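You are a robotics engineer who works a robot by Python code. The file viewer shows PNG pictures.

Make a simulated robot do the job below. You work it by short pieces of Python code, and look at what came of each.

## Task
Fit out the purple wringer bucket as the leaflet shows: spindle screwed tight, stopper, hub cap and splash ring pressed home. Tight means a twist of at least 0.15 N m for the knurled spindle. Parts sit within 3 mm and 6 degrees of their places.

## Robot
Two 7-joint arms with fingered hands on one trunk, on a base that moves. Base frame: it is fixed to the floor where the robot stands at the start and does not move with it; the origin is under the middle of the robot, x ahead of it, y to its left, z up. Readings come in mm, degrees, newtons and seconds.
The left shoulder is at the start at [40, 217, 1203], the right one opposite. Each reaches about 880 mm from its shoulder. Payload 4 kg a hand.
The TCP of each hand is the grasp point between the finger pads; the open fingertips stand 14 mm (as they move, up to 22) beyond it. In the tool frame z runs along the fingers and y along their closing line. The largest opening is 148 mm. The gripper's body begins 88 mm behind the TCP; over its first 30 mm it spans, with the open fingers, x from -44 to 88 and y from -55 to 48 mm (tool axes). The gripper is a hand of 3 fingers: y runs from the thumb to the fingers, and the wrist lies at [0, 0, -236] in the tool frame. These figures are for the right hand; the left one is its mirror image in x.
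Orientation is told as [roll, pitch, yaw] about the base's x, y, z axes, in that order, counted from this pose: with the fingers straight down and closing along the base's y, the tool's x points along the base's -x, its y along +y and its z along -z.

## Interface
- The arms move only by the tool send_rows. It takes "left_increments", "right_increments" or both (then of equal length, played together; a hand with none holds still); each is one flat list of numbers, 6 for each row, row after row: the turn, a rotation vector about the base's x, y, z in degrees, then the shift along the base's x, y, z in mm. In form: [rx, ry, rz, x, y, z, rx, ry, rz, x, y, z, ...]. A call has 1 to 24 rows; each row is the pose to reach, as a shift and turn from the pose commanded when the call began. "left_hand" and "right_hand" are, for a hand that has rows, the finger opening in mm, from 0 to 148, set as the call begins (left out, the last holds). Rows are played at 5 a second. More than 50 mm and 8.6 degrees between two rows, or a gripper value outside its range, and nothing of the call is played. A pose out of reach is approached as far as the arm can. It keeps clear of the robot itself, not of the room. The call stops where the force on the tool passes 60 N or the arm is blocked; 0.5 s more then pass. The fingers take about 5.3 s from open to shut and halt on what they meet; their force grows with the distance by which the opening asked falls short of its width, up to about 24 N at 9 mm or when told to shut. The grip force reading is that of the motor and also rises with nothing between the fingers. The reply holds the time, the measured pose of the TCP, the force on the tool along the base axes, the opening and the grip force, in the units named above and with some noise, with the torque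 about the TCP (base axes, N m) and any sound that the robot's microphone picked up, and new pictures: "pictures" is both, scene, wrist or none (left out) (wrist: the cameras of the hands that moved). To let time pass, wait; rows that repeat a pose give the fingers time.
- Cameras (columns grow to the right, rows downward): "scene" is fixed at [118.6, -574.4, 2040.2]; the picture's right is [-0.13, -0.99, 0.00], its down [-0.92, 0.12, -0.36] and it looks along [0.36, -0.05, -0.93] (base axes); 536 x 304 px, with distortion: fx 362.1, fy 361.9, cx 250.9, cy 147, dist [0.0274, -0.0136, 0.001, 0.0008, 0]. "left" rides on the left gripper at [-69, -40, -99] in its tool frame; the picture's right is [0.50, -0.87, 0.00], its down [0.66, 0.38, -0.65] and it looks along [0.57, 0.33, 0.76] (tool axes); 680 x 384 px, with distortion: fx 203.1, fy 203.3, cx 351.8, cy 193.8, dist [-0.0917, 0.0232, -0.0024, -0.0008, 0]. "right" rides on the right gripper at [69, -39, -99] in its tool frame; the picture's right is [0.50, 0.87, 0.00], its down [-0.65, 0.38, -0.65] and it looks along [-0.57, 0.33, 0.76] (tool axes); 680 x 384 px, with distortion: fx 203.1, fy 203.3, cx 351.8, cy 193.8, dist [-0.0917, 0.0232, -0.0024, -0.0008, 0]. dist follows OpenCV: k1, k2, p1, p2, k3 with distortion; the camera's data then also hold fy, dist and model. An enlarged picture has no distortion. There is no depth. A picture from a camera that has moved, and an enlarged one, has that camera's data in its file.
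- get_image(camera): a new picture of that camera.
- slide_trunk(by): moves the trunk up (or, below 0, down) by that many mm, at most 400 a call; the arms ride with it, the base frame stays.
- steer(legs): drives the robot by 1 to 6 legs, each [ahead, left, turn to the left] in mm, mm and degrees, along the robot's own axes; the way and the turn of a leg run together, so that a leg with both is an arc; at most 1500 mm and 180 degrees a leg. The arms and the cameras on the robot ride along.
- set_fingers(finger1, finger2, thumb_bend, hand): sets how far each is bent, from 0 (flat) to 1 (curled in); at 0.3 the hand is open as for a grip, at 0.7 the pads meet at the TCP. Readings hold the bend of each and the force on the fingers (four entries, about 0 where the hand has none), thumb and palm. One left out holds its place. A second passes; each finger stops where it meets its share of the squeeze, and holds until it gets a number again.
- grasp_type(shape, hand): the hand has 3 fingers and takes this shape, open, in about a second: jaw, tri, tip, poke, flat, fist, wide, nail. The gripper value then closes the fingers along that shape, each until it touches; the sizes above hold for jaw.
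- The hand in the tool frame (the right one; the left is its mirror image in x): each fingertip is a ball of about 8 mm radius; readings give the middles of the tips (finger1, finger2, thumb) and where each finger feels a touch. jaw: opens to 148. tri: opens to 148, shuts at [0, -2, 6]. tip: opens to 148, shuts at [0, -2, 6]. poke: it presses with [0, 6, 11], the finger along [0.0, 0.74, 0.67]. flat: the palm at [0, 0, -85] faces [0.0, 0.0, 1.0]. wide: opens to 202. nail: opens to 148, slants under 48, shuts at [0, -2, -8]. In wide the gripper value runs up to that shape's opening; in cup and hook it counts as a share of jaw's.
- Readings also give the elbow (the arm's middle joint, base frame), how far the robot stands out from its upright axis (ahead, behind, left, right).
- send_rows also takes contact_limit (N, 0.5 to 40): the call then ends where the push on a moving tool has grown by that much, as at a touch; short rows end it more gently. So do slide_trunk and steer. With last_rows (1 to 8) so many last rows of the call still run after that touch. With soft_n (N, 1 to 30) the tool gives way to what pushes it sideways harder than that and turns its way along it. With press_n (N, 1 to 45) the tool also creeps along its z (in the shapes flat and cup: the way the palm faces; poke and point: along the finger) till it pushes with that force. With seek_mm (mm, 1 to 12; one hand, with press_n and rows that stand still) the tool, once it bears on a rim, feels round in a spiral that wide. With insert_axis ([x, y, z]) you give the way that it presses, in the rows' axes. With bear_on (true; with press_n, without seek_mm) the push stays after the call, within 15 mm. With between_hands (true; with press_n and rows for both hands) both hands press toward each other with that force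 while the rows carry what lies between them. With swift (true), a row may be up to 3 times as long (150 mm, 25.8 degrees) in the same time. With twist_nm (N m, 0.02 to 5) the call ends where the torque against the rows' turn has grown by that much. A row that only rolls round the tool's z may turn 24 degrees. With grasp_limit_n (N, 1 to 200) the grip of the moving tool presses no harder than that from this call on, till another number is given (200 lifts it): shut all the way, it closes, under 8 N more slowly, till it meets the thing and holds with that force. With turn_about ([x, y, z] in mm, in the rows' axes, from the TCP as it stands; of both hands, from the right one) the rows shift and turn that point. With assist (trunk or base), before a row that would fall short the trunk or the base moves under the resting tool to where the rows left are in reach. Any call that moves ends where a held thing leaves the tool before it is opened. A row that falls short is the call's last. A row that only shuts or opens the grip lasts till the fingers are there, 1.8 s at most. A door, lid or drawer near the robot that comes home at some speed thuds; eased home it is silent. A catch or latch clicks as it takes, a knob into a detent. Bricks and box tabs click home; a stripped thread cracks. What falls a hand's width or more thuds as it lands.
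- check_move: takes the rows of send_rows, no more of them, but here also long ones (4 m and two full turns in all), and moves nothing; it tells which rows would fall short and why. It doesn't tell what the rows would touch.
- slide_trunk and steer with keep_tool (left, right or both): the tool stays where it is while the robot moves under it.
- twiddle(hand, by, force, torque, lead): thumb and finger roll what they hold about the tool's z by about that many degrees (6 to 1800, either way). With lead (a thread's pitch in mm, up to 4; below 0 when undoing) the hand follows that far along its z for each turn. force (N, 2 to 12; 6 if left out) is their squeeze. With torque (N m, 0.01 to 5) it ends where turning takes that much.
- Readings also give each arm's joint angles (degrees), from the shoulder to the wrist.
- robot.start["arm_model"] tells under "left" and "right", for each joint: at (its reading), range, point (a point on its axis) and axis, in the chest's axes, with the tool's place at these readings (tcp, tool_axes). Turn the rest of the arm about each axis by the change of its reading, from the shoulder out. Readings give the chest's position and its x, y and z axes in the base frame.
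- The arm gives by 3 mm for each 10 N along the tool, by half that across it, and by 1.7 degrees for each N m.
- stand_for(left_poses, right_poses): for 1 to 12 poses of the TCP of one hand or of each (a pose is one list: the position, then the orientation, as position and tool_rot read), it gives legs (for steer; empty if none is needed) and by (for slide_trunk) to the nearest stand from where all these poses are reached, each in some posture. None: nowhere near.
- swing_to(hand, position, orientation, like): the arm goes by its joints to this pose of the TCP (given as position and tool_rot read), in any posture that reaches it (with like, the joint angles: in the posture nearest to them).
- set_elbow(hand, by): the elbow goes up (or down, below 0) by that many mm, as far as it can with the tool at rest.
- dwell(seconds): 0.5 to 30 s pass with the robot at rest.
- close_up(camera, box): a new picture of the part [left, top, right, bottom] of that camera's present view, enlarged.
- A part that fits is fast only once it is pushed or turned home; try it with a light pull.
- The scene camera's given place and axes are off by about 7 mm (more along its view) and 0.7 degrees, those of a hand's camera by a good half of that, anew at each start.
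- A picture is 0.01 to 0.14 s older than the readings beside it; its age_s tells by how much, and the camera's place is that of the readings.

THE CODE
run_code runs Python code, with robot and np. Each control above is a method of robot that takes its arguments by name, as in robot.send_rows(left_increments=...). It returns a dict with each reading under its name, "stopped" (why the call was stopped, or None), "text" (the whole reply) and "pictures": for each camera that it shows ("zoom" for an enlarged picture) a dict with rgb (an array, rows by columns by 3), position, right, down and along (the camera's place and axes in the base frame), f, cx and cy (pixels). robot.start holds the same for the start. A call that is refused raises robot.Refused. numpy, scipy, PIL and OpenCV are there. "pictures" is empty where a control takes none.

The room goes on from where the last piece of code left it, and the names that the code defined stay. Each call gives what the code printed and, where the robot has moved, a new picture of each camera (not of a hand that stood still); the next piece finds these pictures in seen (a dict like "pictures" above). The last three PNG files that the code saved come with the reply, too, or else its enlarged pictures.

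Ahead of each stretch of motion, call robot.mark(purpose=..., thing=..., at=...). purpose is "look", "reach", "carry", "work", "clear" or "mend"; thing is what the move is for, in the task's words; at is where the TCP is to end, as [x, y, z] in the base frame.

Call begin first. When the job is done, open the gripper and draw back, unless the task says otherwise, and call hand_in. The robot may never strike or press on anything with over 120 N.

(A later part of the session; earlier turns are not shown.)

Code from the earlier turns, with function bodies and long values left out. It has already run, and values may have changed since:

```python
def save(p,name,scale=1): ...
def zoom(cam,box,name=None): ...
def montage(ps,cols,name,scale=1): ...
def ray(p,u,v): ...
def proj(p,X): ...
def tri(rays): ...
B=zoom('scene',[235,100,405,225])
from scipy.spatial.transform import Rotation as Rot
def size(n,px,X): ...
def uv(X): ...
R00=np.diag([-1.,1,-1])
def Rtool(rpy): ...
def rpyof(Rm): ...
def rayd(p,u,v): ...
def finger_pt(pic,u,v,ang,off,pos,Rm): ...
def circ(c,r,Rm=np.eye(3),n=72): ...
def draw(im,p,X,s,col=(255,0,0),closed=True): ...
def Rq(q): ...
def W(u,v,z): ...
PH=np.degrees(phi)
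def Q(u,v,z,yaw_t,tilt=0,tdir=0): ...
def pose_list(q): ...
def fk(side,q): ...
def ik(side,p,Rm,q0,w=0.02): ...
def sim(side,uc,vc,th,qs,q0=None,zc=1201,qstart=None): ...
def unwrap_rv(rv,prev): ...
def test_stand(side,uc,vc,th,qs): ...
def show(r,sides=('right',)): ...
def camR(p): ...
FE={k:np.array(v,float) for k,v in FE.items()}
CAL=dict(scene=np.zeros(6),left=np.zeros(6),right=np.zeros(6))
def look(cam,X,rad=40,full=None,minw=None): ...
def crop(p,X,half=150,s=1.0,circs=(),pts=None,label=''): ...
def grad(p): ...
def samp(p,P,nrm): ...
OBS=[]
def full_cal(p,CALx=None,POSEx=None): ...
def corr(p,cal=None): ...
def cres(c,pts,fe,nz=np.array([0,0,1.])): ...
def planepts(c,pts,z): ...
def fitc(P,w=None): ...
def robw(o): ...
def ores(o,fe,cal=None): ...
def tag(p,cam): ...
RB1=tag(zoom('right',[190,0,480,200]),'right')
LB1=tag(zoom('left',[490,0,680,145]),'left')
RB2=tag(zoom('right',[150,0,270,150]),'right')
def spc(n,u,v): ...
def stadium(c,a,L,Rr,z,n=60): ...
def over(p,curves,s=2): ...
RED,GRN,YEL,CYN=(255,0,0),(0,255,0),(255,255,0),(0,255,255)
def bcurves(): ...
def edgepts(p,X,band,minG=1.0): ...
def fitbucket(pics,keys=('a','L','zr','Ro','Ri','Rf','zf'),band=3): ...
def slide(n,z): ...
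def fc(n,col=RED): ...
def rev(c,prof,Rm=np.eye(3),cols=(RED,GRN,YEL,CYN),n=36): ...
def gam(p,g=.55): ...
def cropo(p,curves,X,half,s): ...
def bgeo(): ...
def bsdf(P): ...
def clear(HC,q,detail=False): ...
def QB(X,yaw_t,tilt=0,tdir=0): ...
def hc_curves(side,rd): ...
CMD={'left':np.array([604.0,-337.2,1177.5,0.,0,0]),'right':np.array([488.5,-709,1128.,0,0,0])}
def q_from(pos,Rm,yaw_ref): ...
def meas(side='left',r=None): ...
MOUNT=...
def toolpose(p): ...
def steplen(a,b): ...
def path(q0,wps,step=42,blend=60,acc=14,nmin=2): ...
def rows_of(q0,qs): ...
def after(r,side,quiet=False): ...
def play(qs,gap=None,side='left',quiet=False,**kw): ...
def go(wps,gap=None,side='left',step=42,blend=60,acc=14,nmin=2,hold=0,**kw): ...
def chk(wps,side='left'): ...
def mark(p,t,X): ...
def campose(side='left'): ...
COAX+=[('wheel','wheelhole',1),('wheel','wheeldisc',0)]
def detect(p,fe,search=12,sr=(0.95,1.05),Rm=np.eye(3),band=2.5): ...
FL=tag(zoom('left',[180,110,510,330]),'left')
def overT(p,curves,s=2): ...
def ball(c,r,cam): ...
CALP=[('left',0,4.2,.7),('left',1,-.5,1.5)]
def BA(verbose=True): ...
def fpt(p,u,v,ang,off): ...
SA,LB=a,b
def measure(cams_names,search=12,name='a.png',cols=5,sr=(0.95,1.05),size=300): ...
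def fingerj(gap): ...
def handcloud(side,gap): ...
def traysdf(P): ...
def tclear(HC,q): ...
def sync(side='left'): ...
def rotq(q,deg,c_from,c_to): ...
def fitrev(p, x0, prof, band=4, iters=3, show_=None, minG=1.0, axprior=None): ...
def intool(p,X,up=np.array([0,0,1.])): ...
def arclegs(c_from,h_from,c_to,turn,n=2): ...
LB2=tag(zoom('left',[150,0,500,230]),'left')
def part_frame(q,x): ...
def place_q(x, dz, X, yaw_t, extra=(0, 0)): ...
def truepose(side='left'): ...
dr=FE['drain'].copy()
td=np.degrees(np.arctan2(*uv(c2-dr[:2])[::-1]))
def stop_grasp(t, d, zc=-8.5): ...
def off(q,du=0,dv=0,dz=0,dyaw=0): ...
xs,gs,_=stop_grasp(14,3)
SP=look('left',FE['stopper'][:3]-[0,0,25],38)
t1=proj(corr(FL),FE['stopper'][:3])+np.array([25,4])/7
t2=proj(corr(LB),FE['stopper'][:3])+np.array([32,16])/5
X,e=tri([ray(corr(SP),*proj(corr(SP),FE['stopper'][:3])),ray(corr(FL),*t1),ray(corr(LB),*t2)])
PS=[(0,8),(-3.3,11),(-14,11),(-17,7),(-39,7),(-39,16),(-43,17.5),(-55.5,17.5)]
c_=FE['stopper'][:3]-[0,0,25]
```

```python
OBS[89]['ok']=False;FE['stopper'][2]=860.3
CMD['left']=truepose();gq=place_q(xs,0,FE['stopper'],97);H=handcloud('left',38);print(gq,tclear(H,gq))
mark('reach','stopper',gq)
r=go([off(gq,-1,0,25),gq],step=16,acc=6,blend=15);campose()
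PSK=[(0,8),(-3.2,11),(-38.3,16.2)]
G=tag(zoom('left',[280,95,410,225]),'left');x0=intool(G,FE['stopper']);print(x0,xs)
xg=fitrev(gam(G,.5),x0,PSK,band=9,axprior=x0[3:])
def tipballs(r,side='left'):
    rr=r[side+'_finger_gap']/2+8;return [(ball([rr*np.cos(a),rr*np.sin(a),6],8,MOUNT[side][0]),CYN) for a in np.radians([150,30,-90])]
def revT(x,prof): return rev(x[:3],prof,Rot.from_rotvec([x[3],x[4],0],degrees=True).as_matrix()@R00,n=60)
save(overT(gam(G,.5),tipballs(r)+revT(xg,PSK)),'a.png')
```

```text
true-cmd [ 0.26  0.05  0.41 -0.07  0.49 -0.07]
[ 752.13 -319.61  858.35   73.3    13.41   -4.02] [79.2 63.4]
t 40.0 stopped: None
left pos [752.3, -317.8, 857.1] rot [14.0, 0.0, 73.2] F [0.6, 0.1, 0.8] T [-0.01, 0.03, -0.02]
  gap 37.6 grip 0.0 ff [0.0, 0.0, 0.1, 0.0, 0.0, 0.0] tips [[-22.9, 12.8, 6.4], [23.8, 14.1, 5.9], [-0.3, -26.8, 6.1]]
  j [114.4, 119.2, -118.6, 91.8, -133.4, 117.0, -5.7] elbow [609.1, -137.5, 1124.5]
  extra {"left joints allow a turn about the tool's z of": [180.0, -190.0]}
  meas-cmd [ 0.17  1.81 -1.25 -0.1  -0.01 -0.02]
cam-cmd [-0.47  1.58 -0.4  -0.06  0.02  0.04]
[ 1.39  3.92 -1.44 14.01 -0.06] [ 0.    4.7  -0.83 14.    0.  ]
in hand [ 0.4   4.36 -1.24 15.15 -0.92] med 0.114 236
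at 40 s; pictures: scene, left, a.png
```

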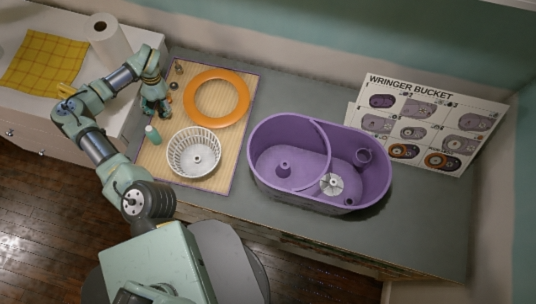

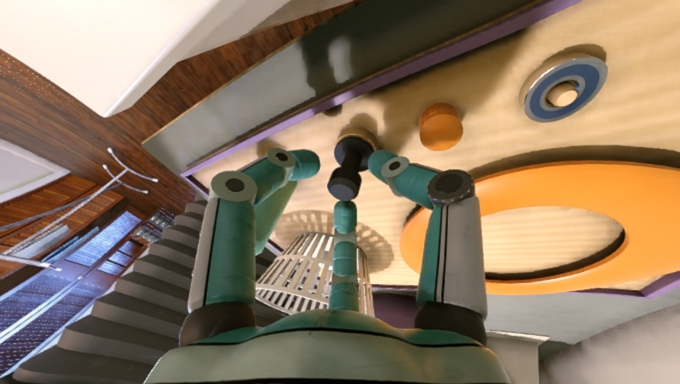

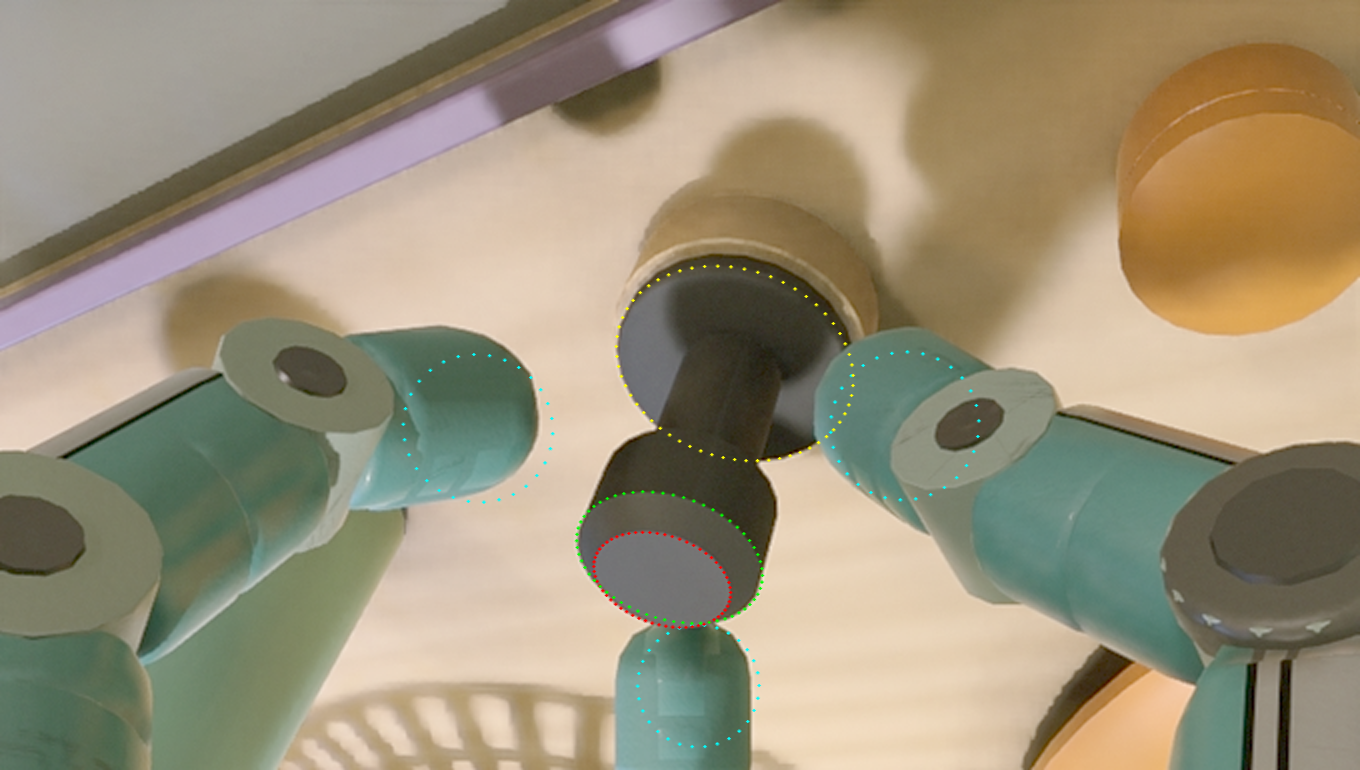

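```python
FC=np.array([-1,1.5,.5])
q=CMD['left'].copy();q[:3]+=Rq(q)@np.array([1.3,-1.7,-.7])
mark('reach','stopper',q)
r=play([q,q],gap=0,grasp_limit_n=18)
G=tag(zoom('left',[280,95,410,225]),'left');xg=fitrev(gam(G,.5),np.r_[xs[:3]+FC,14.5,0],PSK,band=9)
save(overT(gam(G,.5),revT(xg,PSK)),'a.png')
```

```text
t 40.9 stopped: None
left pos [754.1, -319.8, 858.5] rot [14.0, 0.0, 73.2] F [-0.4, 1.0, 1.2] T [0.02, 0.01, 0.01]
  gap 14.5 grip 3.4 ff [2.2, 1.8, 0.0, 0.0, 1.1, 0.0] tips [[-15.6, 8.9, 6.9], [15.6, 8.5, 7.4], [0.6, -17.1, 5.9]]
  j [114.6, 118.7, -118.8, 91.4, -133.2, 116.9, -5.6] elbow [609.5, -142.2, 1121.1]
  extra {'left_touch': [[-11.2, 5.5, 5.8], [10.5, 6.5, 6.9], [1.2, -8.8, 8.3]], "left joints allow a turn about the tool's z of": [180.0, -190.0]}
  meas-cmd [ 0.6   1.58 -0.12 -0.1  -0.01 -0.02]
in hand [-1.8   5.63 -0.78 15.06 -0.51] med 0.132 217
at 41 s; pictures: scene, left, a.png
```

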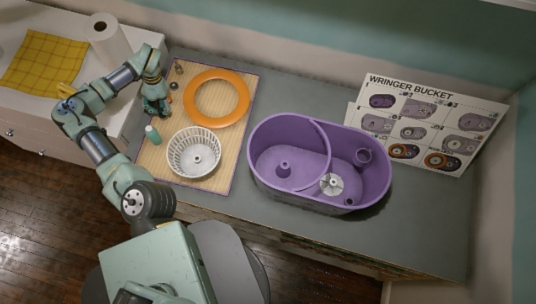

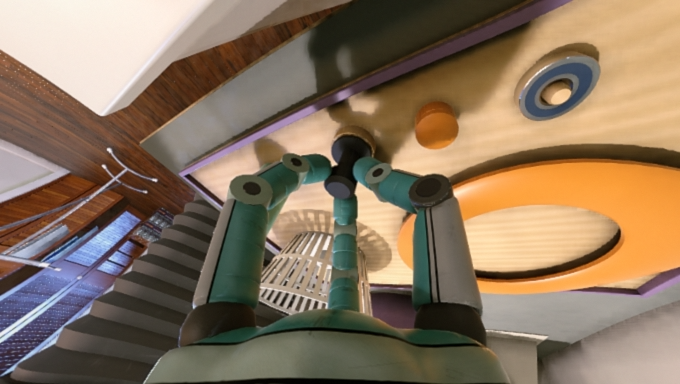

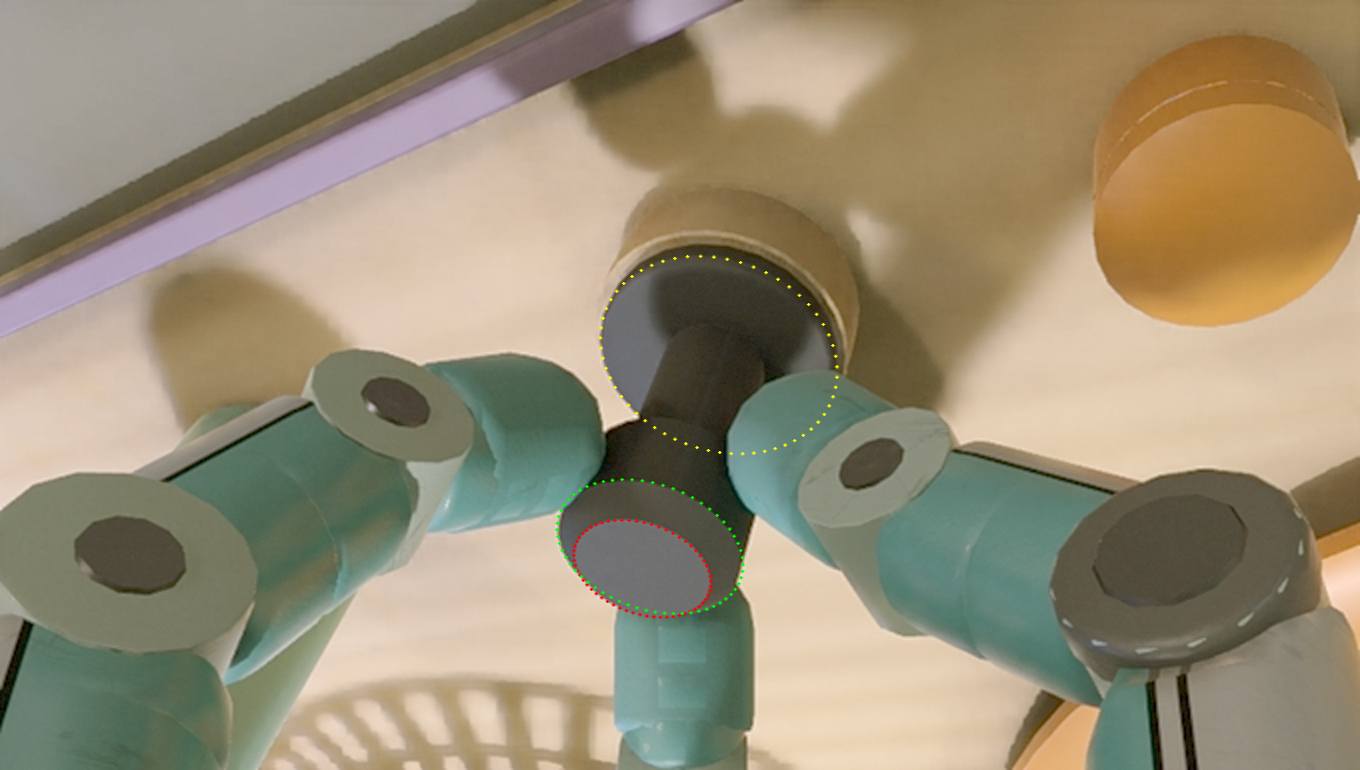

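```python
G=tag(zoom('left',[280,95,410,225]),'left');xg=fitrev(gam(G,.5),xg,PSK,band=9)
save(overT(gam(G,.5),revT(xg,PSK)),'a.png')
def lean(e): return e*np.array([np.cos(np.radians(td+PH)),np.sin(np.radians(td+PH))])
H=handcloud('left',[23,23,15])
for h in (0,15,30,60,100,140,180,220):
    best=max((round(clear(H,place_q(xg,-42,dr[:3]+W(a,b,h),td+90,lean(2)))),a,b) for a in range(0,41,5) for b in range(0,41,5));print(h,best,round(clear(H,place_q(xg,-42,dr[:3]+W(12,10,h),td+90,lean(2)))))
```

```text
in hand [-1.69  5.71 -0.62 15.09 -0.64] med 0.122 219
0 (12, 5, 10) 5
15 (15, 5, 20) 6
30 (10, 5, 5) 7
60 (0, 0, 0) -2
100 (17, 30, 30) 13
140 (37, 25, 20) 28
180 (51, 40, 25) 41
220 (75, 40, 25) 66
at 41 s; pictures: a.png
```

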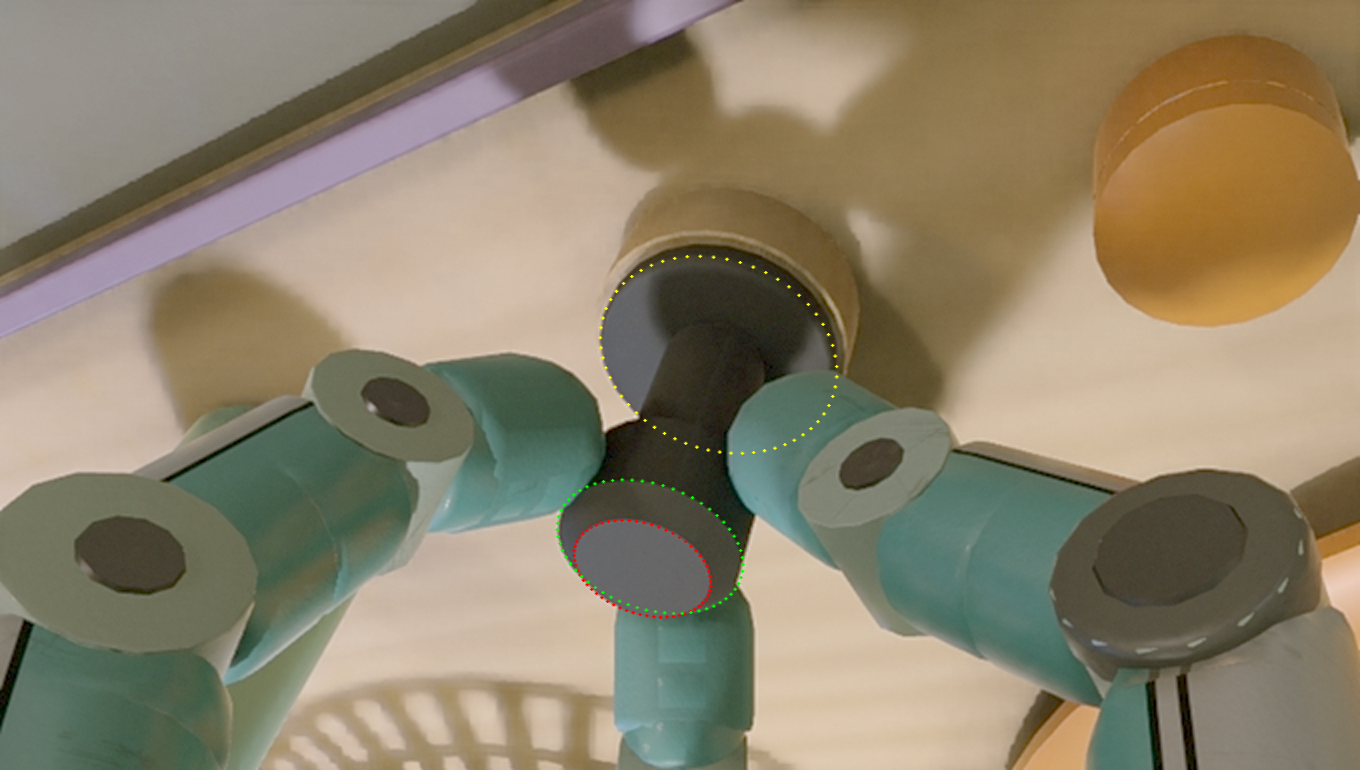

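```python
for dy in (0,10,20,25,30):
  for (a,b) in [(10,0),(15,5),(20,10),(25,10)]:
    print(dy,a,b,[round(clear(H,place_q(xg,-42,dr[:3]+W(a,b,h),td+90+dy,lean(0)))) for h in (15,30,45,60,75,90,110,140,180)])
q0=CMD['left'].copy();mark('carry','stopper',dr[:3]+[3,2,42])
qs=np.vstack([[q0],[off(q0,0,0,h) for h in (1,5,12,24,42,58,66)]])
r=play(qs,gap=0)
G=tag(zoom('left',[280,95,410,225]),'left');xg=fitrev(gam(G,.5),xg,PSK,band=9)
save(overT(gam(G,.5),revT(xg,PSK+[(-52,9.5)])),'a.png')
```

```text
0 10 0 [4, 5, 4, 0, 6, 10, 12, 16, 31]
0 15 5 [4, 5, 0, -2, 2, 11, 17, 21, 36]
0 20 10 [0, 1, -4, -3, -3, 6, 22, 26, 41]
0 25 10 [-5, -3, -3, -1, -3, 6, 21, 26, 41]
10 10 0 [7, 8, 9, 11, 12, 13, 14, 18, 33]
10 15 5 [9, 10, 9, 7, 9, 18, 21, 25, 39]
10 20 10 [6, 6, 2, 0, 6, 13, 27, 31, 44]
10 25 10 [1, 1, 0, -2, 4, 12, 26, 30, 44]
20 10 0 [2, 3, 4, 5, 6, 8, 9, 14, 30]
20 15 5 [9, 10, 11, 12, 13, 15, 16, 21, 36]
20 20 10 [11, 11, 16, 18, 19, 22, 23, 28, 42]
20 25 10 [6, 6, 13, 13, 15, 19, 25, 31, 45]
25 10 0 [-2, 0, 1, 2, 4, 5, 7, 12, 29]
25 15 5 [3, 5, 6, 7, 11, 12, 14, 19, 35]
25 20 10 [8, 10, 11, 12, 16, 19, 21, 26, 40]
25 25 10 [9, 9, 11, 11, 12, 16, 23, 29, 43]
30 10 0 [-3, -2, -1, -2, 2, 3, 5, 10, 28]
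30 15 5 [-4, -3, -2, -1, 7, 10, 12, 17, 34]
30 20 10 [1, 2, 3, 4, 12, 17, 19, 24, 39]
30 25 10 [6, 7, 8, 9, 9, 14, 20, 27, 42]
t 43.1 stopped: None
left pos [753.6, -320.8, 923.2] rot [14.0, 0.0, 73.2] F [0.1, 0.0, -0.3] T [-0.02, 0.0, 0.01]
  gap 16.5 grip 17.5 ff [18.0, 17.2, 0.0, 0.0, 14.4, 0.0] tips [[-15.0, 8.5, 6.4], [13.2, 8.3, 6.5], [-0.3, -13.0, 5.7]]
  j [105.6, 117.9, -104.3, 94.6, -134.1, 126.8, -9.2] elbow [614.4, -137.8, 1156.7]
  extra {'left_touch': [[-10.7, 6.1, 5.1], [9.6, 7.2, 5.1], [0.3, -8.5, 6.2]], "left joints allow a turn about the tool's z of": [170.0, -200.0]}
  meas-cmd [ 0.1   0.58 -1.42 -0.1  -0.01 -0.02]
in hand [-2.51  5.63 -2.72 14.31 -1.57] med 0.188 223
at 43 s; pictures: scene, left, a.png
```

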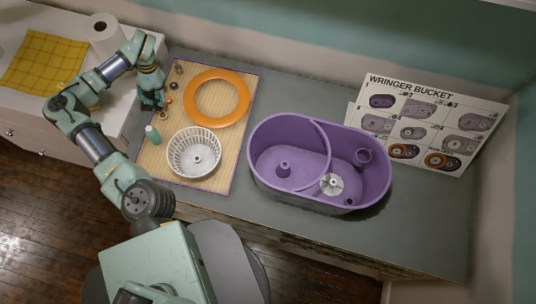

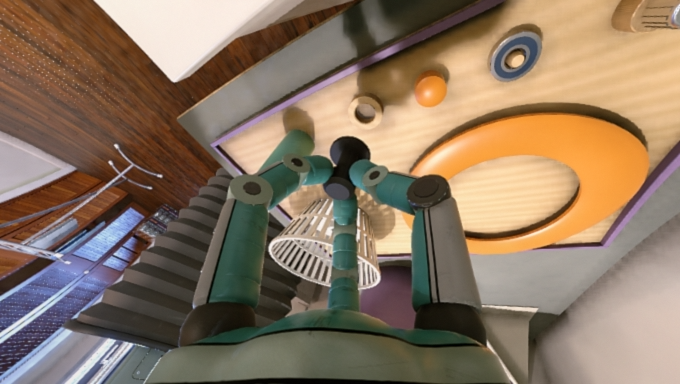

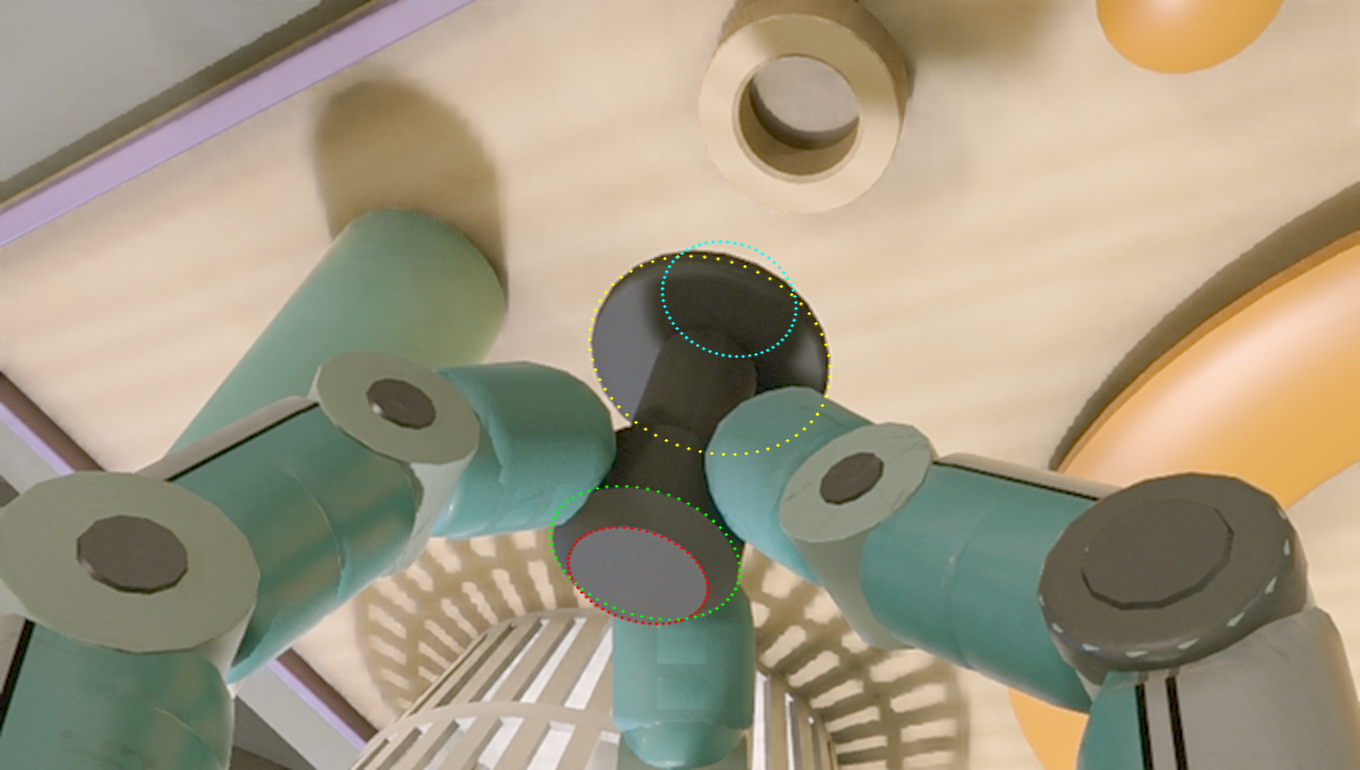

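```python
sync();entry=place_q(xg,-42,dr[:3]+W(19,9,235),td+90+18);print(entry)
wp=[Q(835,-60,1070,102,14,12),Q(860,-400,1100,132,14,42),entry]
print(chk(wp+[place_q(xg,-42,dr[:3],td+90)]))
mark('carry','stopper',dr[:3]+[3,2,42])
r=go(wp,blend=130,acc=10);campose()
measure([('left',['ped','drain','drainhole','hold'])],search=4,cols=4,size=350,name='b.png')
G=tag(zoom('left',[280,95,410,225]),'left');xg=fitrev(gam(G,.5),xg,PSK,band=9)
save(overT(gam(G,.5),revT(xg,PSK)),'a.png')
o,Rm=part_frame(q_from(*toolpose(G),CMD['left'][3]),xg)
RS=look('right',o-Rm[:,2]*25,60,minw=30)
if RS is not None: save(over(gam(RS,.6),rev(o,PSK+[(-42,16),(-52,9.5)],Rm)),'c.png')
```

```text
cam-cmd [ 1.25  0.78  0.97 -0.08 -0.06 -0.02]
[ 371.78 -932.06 1087.06  139.09    8.19   11.84]
every row is in reach
t 48.9 stopped: None
left pos [371.9, -932.2, 1085.9] rot [14.3, 1.4, 139.6] F [0.1, -0.1, -0.6] T [-0.01, 0.03, 0.0]
  gap 16.4 grip 17.9 ff [19.1, 19.0, 0.1, 0.0, 12.0, 0.0] tips [[-14.2, 9.0, 5.9], [13.8, 7.8, 6.5], [-0.3, -13.0, 5.7]]
  j [90.9, 24.6, -68.9, 78.9, -135.0, 119.5, 136.6] elbow [540.6, -655.4, 1216.5]
  extra {'left_touch': [[-10.8, 7.3, 5.3], [9.4, 6.8, 5.5], [-0.3, -8.7, 5.7]], "left joints allow a turn about the tool's z of": [320.0, -50.0]}
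  meas-cmd [ 0.12 -0.14 -1.16  0.33  0.04 -0.07]
cam-cmd [ 1.29 -0.65 -0.38  0.37 -0.05 -0.09]
not seen left ped
in hand [-3.18  5.66 -3.68 15.86 -1.53] med 0.191 204
at 49 s; pictures: scene, left, b.png, a.png, c.png
```

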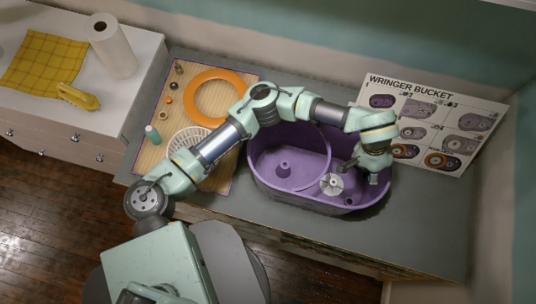

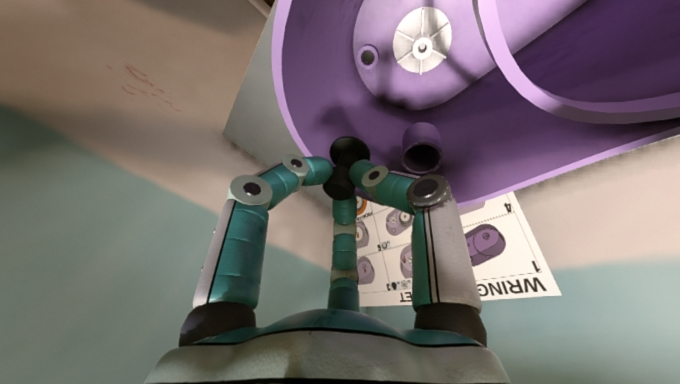

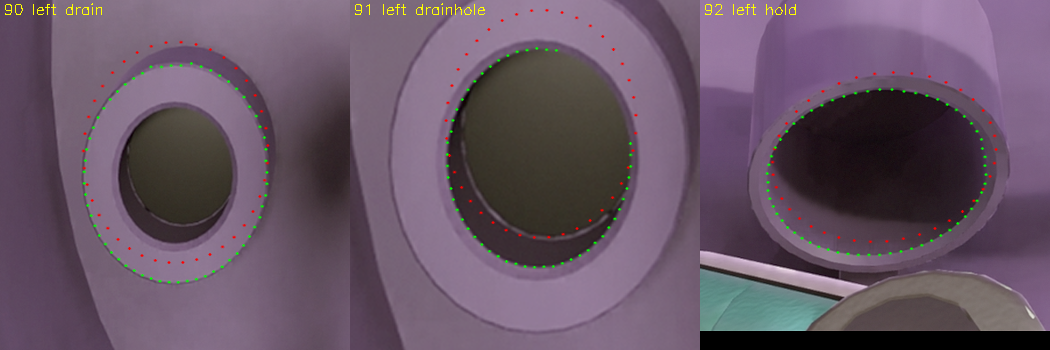

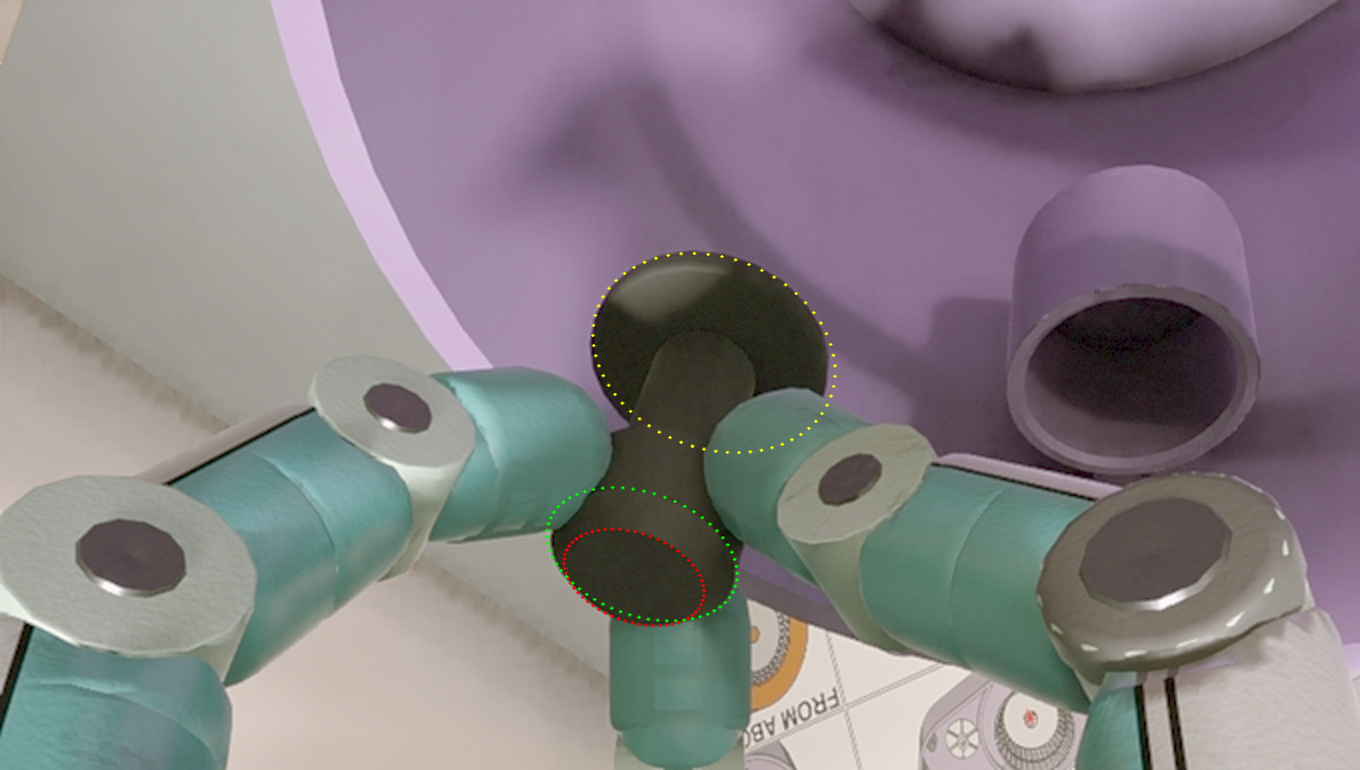

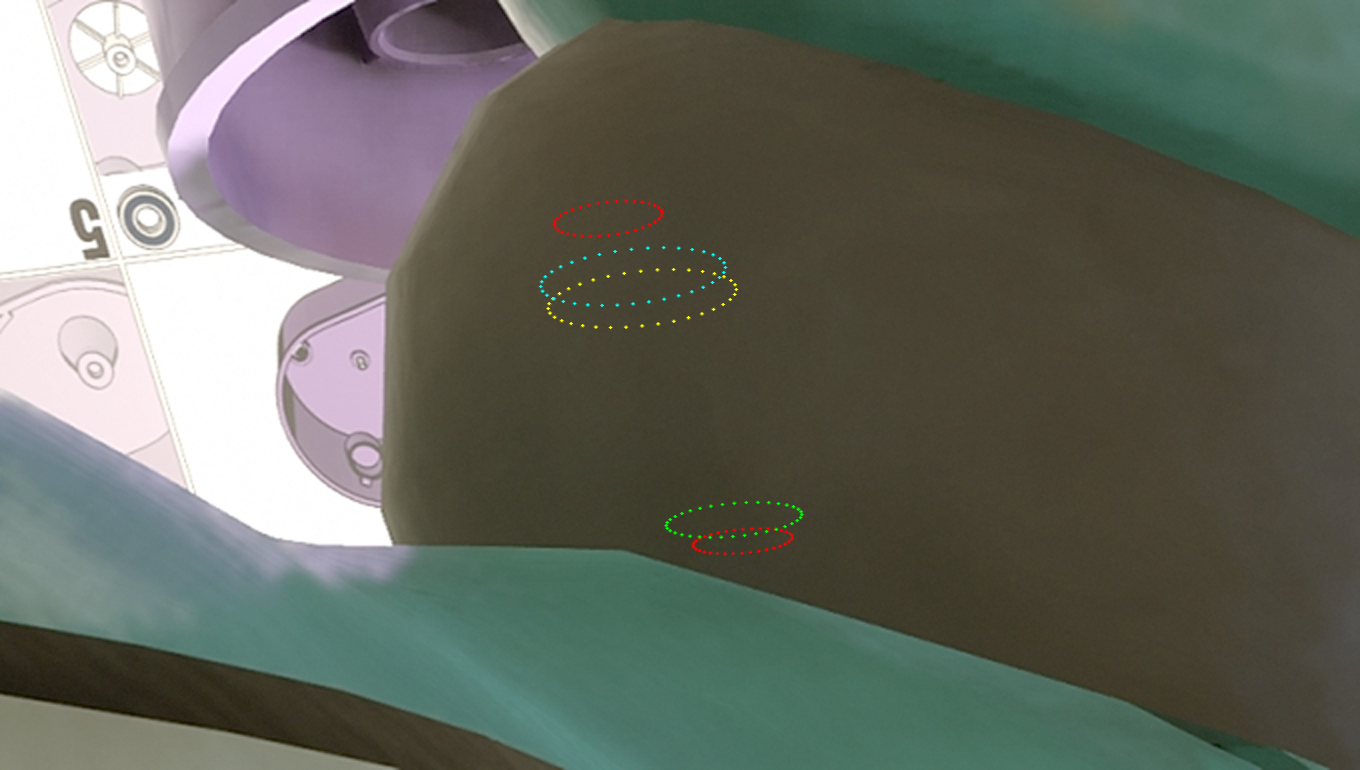

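```python
OBS[80]['ok']=OBS[81]['ok']=True;COAX.append(('wheel3','wheeldisc3',0))
measure([('left',['wheel3','wheeldisc3']),('scene',['wheel3','wheeldisc3','ped','drain'])],search=6,cols=3,size=300,name='b.png')
BA(['drain','drainhole','hold','ped','wheel3','wheeldisc3','pinbase','pintop'])
LB3=tag(zoom('left',[260,0,680,220]),'left');fitbucket([B,RB1,LB1,RB2,LB2,LB3]);c2=bgeo();print(uv(FE['drain'][:2]-c2),np.linalg.norm(FE['drain'][:2]-c2))
save(over(LB3,bcurves()),'a.png')
mark('carry','stopper',CMD['left'])
r=robot.set_elbow(hand='left',by=115);after(r,'left')
```

```text
drain [ 346.2  -935.46  816.54   16.62] sd [0.55 0.57 1.87] uv [ 693.01 -717.41]
drainhole [ 346.31 -935.45  815.65   10.61] sd [0.55 0.57 1.88] uv [ 693.1  -717.36]
hold [ 452.65 -963.74  973.67   20.62] sd [0.57 0.55 1.67] uv [ 801.84 -700.52]
ped [ 483.25 -730.47  879.56   16.7 ] sd [0.48 0.51 1.69] uv [ 736.1  -474.63]
pinbase [ 412.37 -887.67  808.1    11.26] sd [0.52 0.53 1.92] uv [ 734.39 -647.06]
pintop [ 412.4  -887.65  835.13    3.56] sd [0.51 0.53 1.87] uv [ 734.41 -647.02]
wheel3 [ 412.25 -888.02  846.56   12.74] sd [0.51 0.52 1.8 ] uv [ 734.42 -647.42]
wheeldisc3 [ 412.27 -888.08  811.87   40.99] sd [0.51 0.53 1.91] uv [ 734.47 -647.47]
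left [ 4.27 -0.78 -7.21 -0.06 -0.25  0.18] [0.43 1.01 1.3  0.1  0.06 0.07]
pose rms [0.32 0.53 0.4  0.03 0.02 0.03] now [ 0.41 -0.52 -0.43  0.02 -0.   -0.04] bad []
{'c': array([ 483.53, -730.49]), 'a': np.float64(-1.98), 'L': np.float64(179.64), 'zr': np.float64(1015.16), 'Ro': np.float64(126.45), 'Ri': np.float64(118.13), 'zf': np.float64(800.37), 'Rf': np.float64(102.01)} -113.28482431000162 0.47785232666375066
[-44.67 -63.24] 77.42591181275044
t 50.5 stopped: None
left pos [370.7, -931.6, 1086.0] rot [14.2, 1.4, 139.6] F [-0.2, -0.7, -0.2] T [0.02, 0.04, -0.05]
  gap 15.6 grip 17.8 ff [19.8, 19.0, 0.0, 0.0, 11.5, 0.0] tips [[-14.2, 9.0, 5.9], [13.8, 7.8, 6.5], [-0.3, -13.0, 5.7]]
  j [113.6, 24.7, -110.3, 79.0, -91.0, 83.6, 148.9] elbow [536.4, -636.4, 1332.3]
  extra {'left_touch': [[-10.8, 6.4, 4.9], [9.8, 8.1, 4.8], [-0.1, -7.6, 5.8]]}
  meas-cmd [-1.08  0.46 -1.06  0.33 -0.03 -0.14]
at 51 s; pictures: scene, b.png, a.png
```

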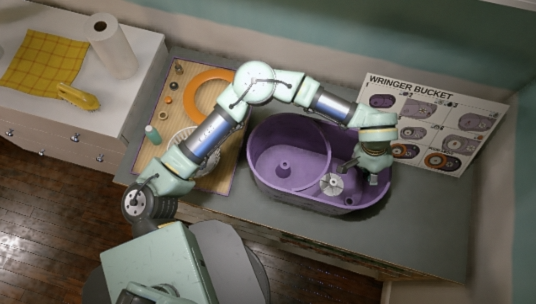

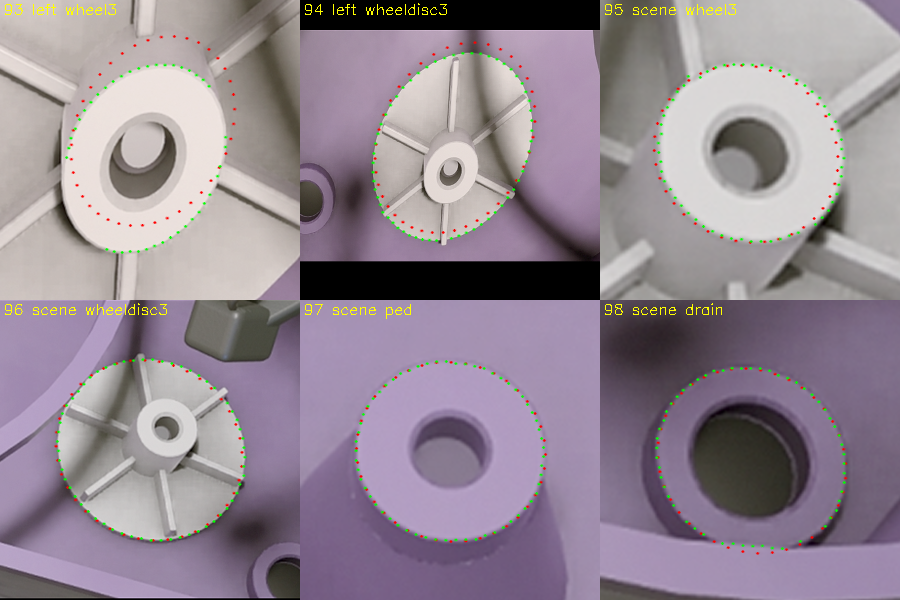

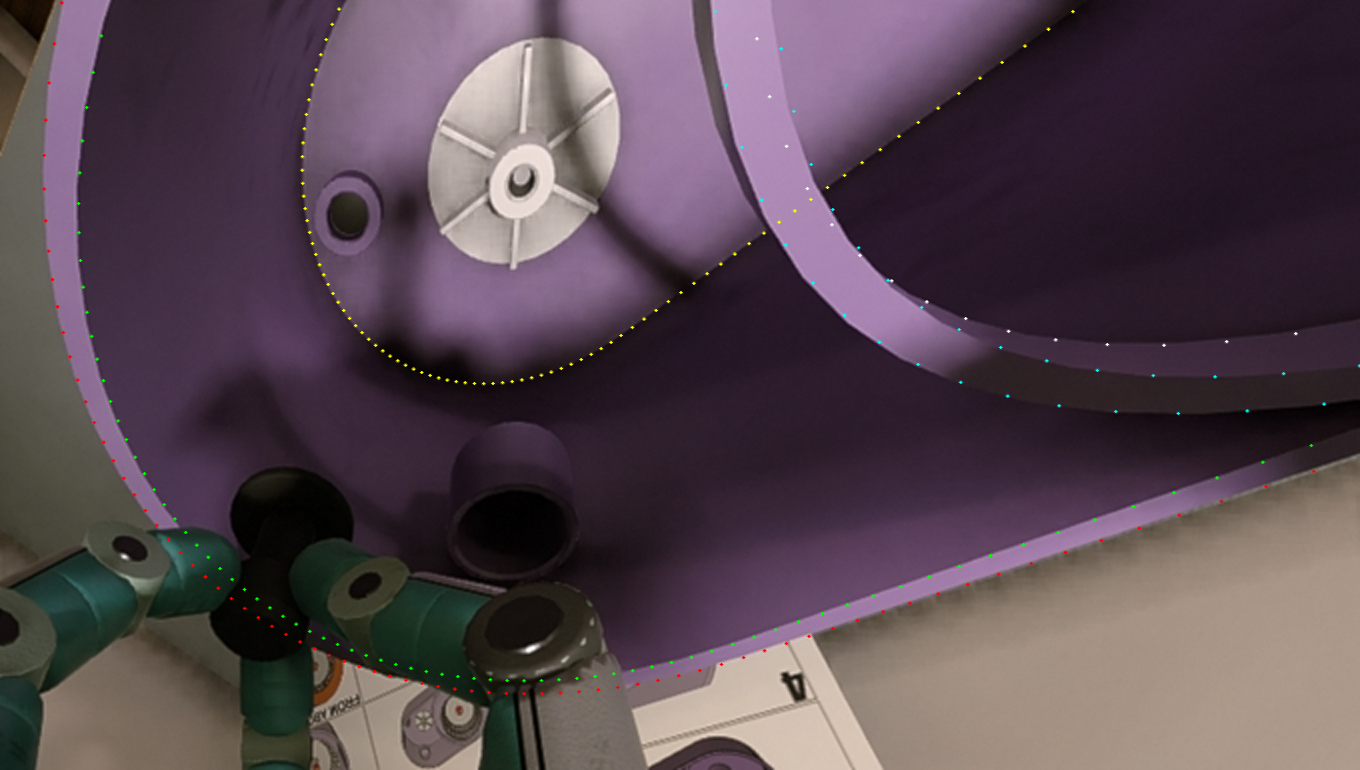

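```python
CALP[:]=[('left',j,float(CAL['left'][j]),.1) for j in range(3)];FC=np.array([-1.4,.7,-1.])
xg=np.array([-2.06,5.94,-2.64,14.6,-.7]);dr=FE['drain'].copy()
def hand(g): H=handcloud('left',g);H[:,:3]+=FC;return H
H=hand([20,20,12])
sync()
wp=[place_q(xg,-42,dr[:3]+W(a,b,h),td+90+dy,lean(e)) for a,b,h,dy,e in [(19,9,200,18,0),(18,8,48,17,0),(2,2,20,1,1)]]
qs=path(CMD['left'],wp,step=28,acc=7,blend=20);print(len(qs),[round(clear(H,q)) for q in qs],chk(wp))
print([round(clear(H,place_q(xg,-42,dr[:3]+[0,0,h],td+90,lean(e))),1) for h in (10,0) for e in (0,1,2)])
```

```text
cam-cmd [-0.29 -0.79  0.25  0.38 -0.06 -0.13]
14 [71, 62, 50, 35, 28, 23, 21, 17, 15, 13, 11, 10, 9, 9] every row is in reach
[np.float64(4.3), np.float64(5.7), np.float64(7.0), np.float64(3.6), np.float64(4.9), np.float64(6.2)]
at 51 s; pictures: scene
```

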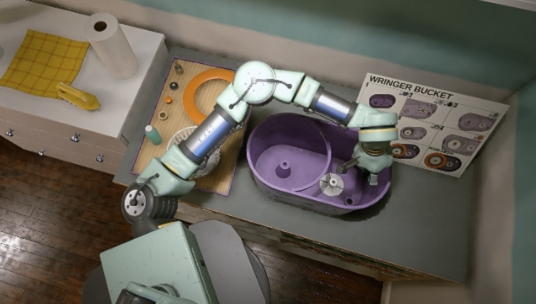

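```python
mark('carry','stopper',dr[:3]+[3,2,42])
r=play(qs);campose()
measure([('left',['wheel3','wheeldisc3'])],search=4,cols=3,size=300,name='b.png')
G=tag(zoom('left',[295,95,405,205]),'left');Gg=gam(G,.45)
o,Rm=part_frame(q_from(*toolpose(G),CMD['left'][3]),xg)
save(over(Gg,rev(o,PSK,Rm)+[fc('drain',CYN),fc('drainhole',CYN)]),'a.png')
```

```text
t 53.7 stopped: None
left pos [355.6, -931.8, 873.9] rot [15.4, 0.9, 122.5] F [-0.5, 0.0, 0.1] T [-0.02, -0.02, 0.0]
  gap 16.2 grip 18.4 ff [20.1, 19.5, 0.0, 0.0, 10.9, 0.1] tips [[-14.2, 9.0, 5.9], [13.8, 7.8, 6.5], [-0.3, -13.0, 5.7]]
  j [91.4, 23.2, -112.4, 76.0, -94.4, 63.8, 137.7] elbow [535.7, -665.0, 1197.5]
  extra {'left_touch': [[-11.0, 7.4, 4.3], [11.0, 7.0, 4.9], [-0.5, -8.2, 6.7]], "left joints allow a turn about the tool's z of": [300.0, -40.0]}
  meas-cmd [ 0.77  1.37 -0.52  0.29 -0.34  0.15]
cam-cmd [ 0.49  1.21  0.36  0.2  -0.2   0.15]
at 54 s; pictures: scene, left, b.png, a.png
```

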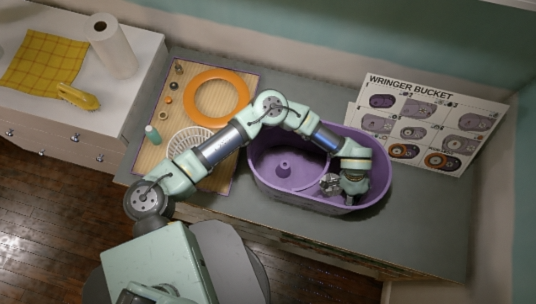

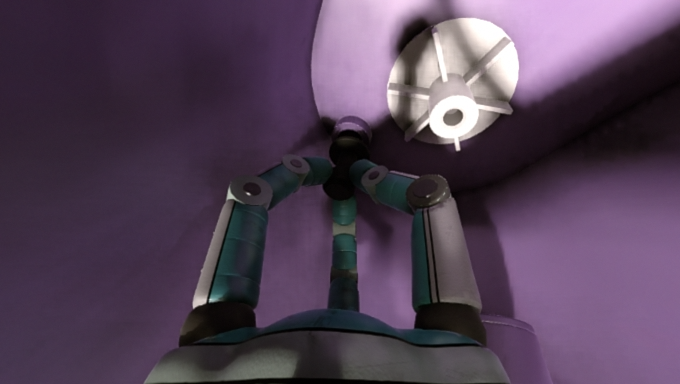

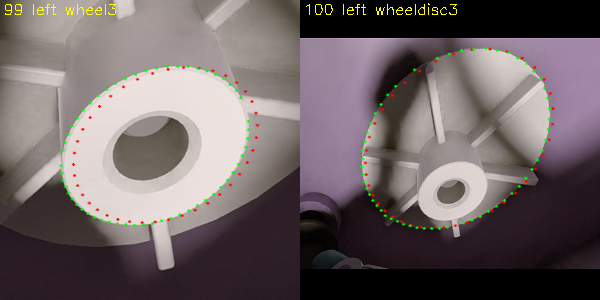

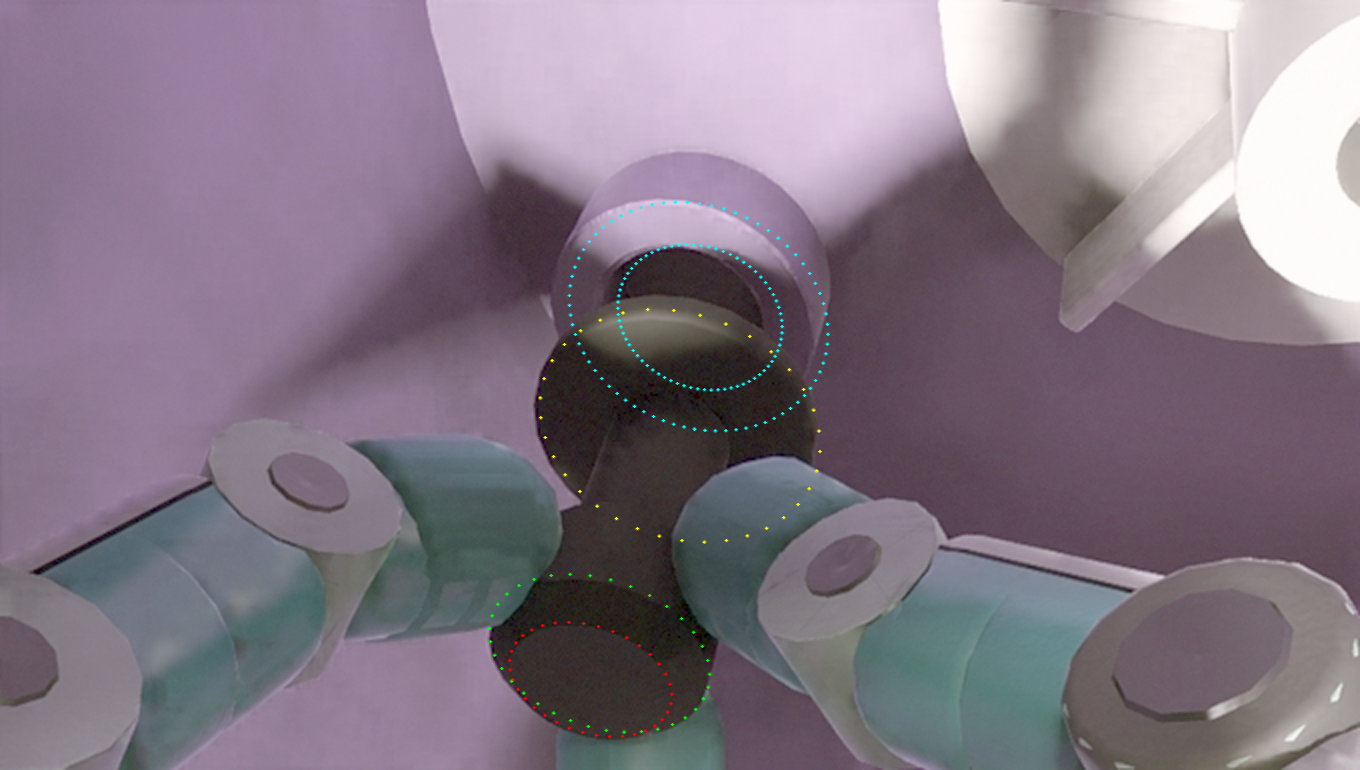

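```python
BA(['drain']);dr=FE['drain'].copy()
xg=np.array([-1.9,5.85,-2.75,13.8,-1.15]);q=truepose();o,Rm=part_frame(q,xg)
save(over(Gg,rev(o,PSK,Rm)+[fc('drain',CYN),fc('drainhole',CYN)]),'a.png')
CMD['left']=q
wp=[place_q(xg,-50,dr[:3]+[0,0,h],td+90,lean(.7)) for h in (5,-12)]
mark('carry','stopper',wp[-1]+[0,0,4,0,0,0])
r=go(wp,step=3,acc=3,blend=3,contact_limit=4);q=campose();o,Rm=part_frame(q,xg);print('flange bottom',o-42*Rm[:,2],dr,clear(H,q))
G=tag(zoom('left',[295,95,405,205]),'left');Gg=gam(G,.45)
save(over(Gg,rev(o,PSK,Rm)+[fc('drain',CYN),(circ(dr[:3]-[0,0,11],17.2),CYN)]),'b.png')
```

```text
drain [ 345.81 -935.45  816.89   16.62] sd [0.46 0.49 0.93] uv [ 692.65 -717.56]
left [ 4.28 -0.78 -7.21 -0.09 -0.26  0.2 ] [0.1  0.1  0.1  0.07 0.05 0.07]
pose rms [0.46 0.52 0.41 0.03 0.02 0.03] now [ 1.22 -0.1   0.08  0.    0.03  0.01] bad []
true-cmd [ 1.71  1.25 -0.05  0.21 -0.23  0.14]
t 55.6 stopped: stopped in row 7 (left hand): the force on the tool changed by as much as was asked; the commanded pose now lies on the row's line, as far along as the tool got
left pos [350.8, -934.7, 862.6] rot [14.5, 0.9, 120.7] F [1.2, 1.8, -1.1] T [0.09, 0.0, 0.01]
  gap 16.2 grip 18.1 ff [20.3, 19.0, 0.0, 0.0, 12.2, 0.1] tips [[-14.2, 9.0, 5.9], [13.8, 7.8, 6.5], [-0.3, -13.0, 5.7]]
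  j [90.2, 21.6, -112.7, 74.0, -94.5, 63.9, 135.7] elbow [527.5, -667.5, 1190.5]
  extra {'left_touch': [[-10.4, 6.8, 5.4], [9.8, 7.8, 5.2], [0.3, -8.4, 6.5]], "left joints allow a turn about the tool's z of": [300.0, -40.0], 'stopped in row 7 (left hand)': "the force on the tool changed by as much as was asked; the commanded pose now lies on the row's line, as far along as the tool got"}
  meas-cmd [0. 0. 0. 0. 0. 0.]
cam-cmd [ 0.41 -0.08 -0.01  0.15  0.11  0.05]
flange bottom [ 345.32 -935.77  824.7 ] [ 345.81 -935.45  816.89   16.62] 3.798617698146316
at 56 s; pictures: scene, left, a.png, b.png
```

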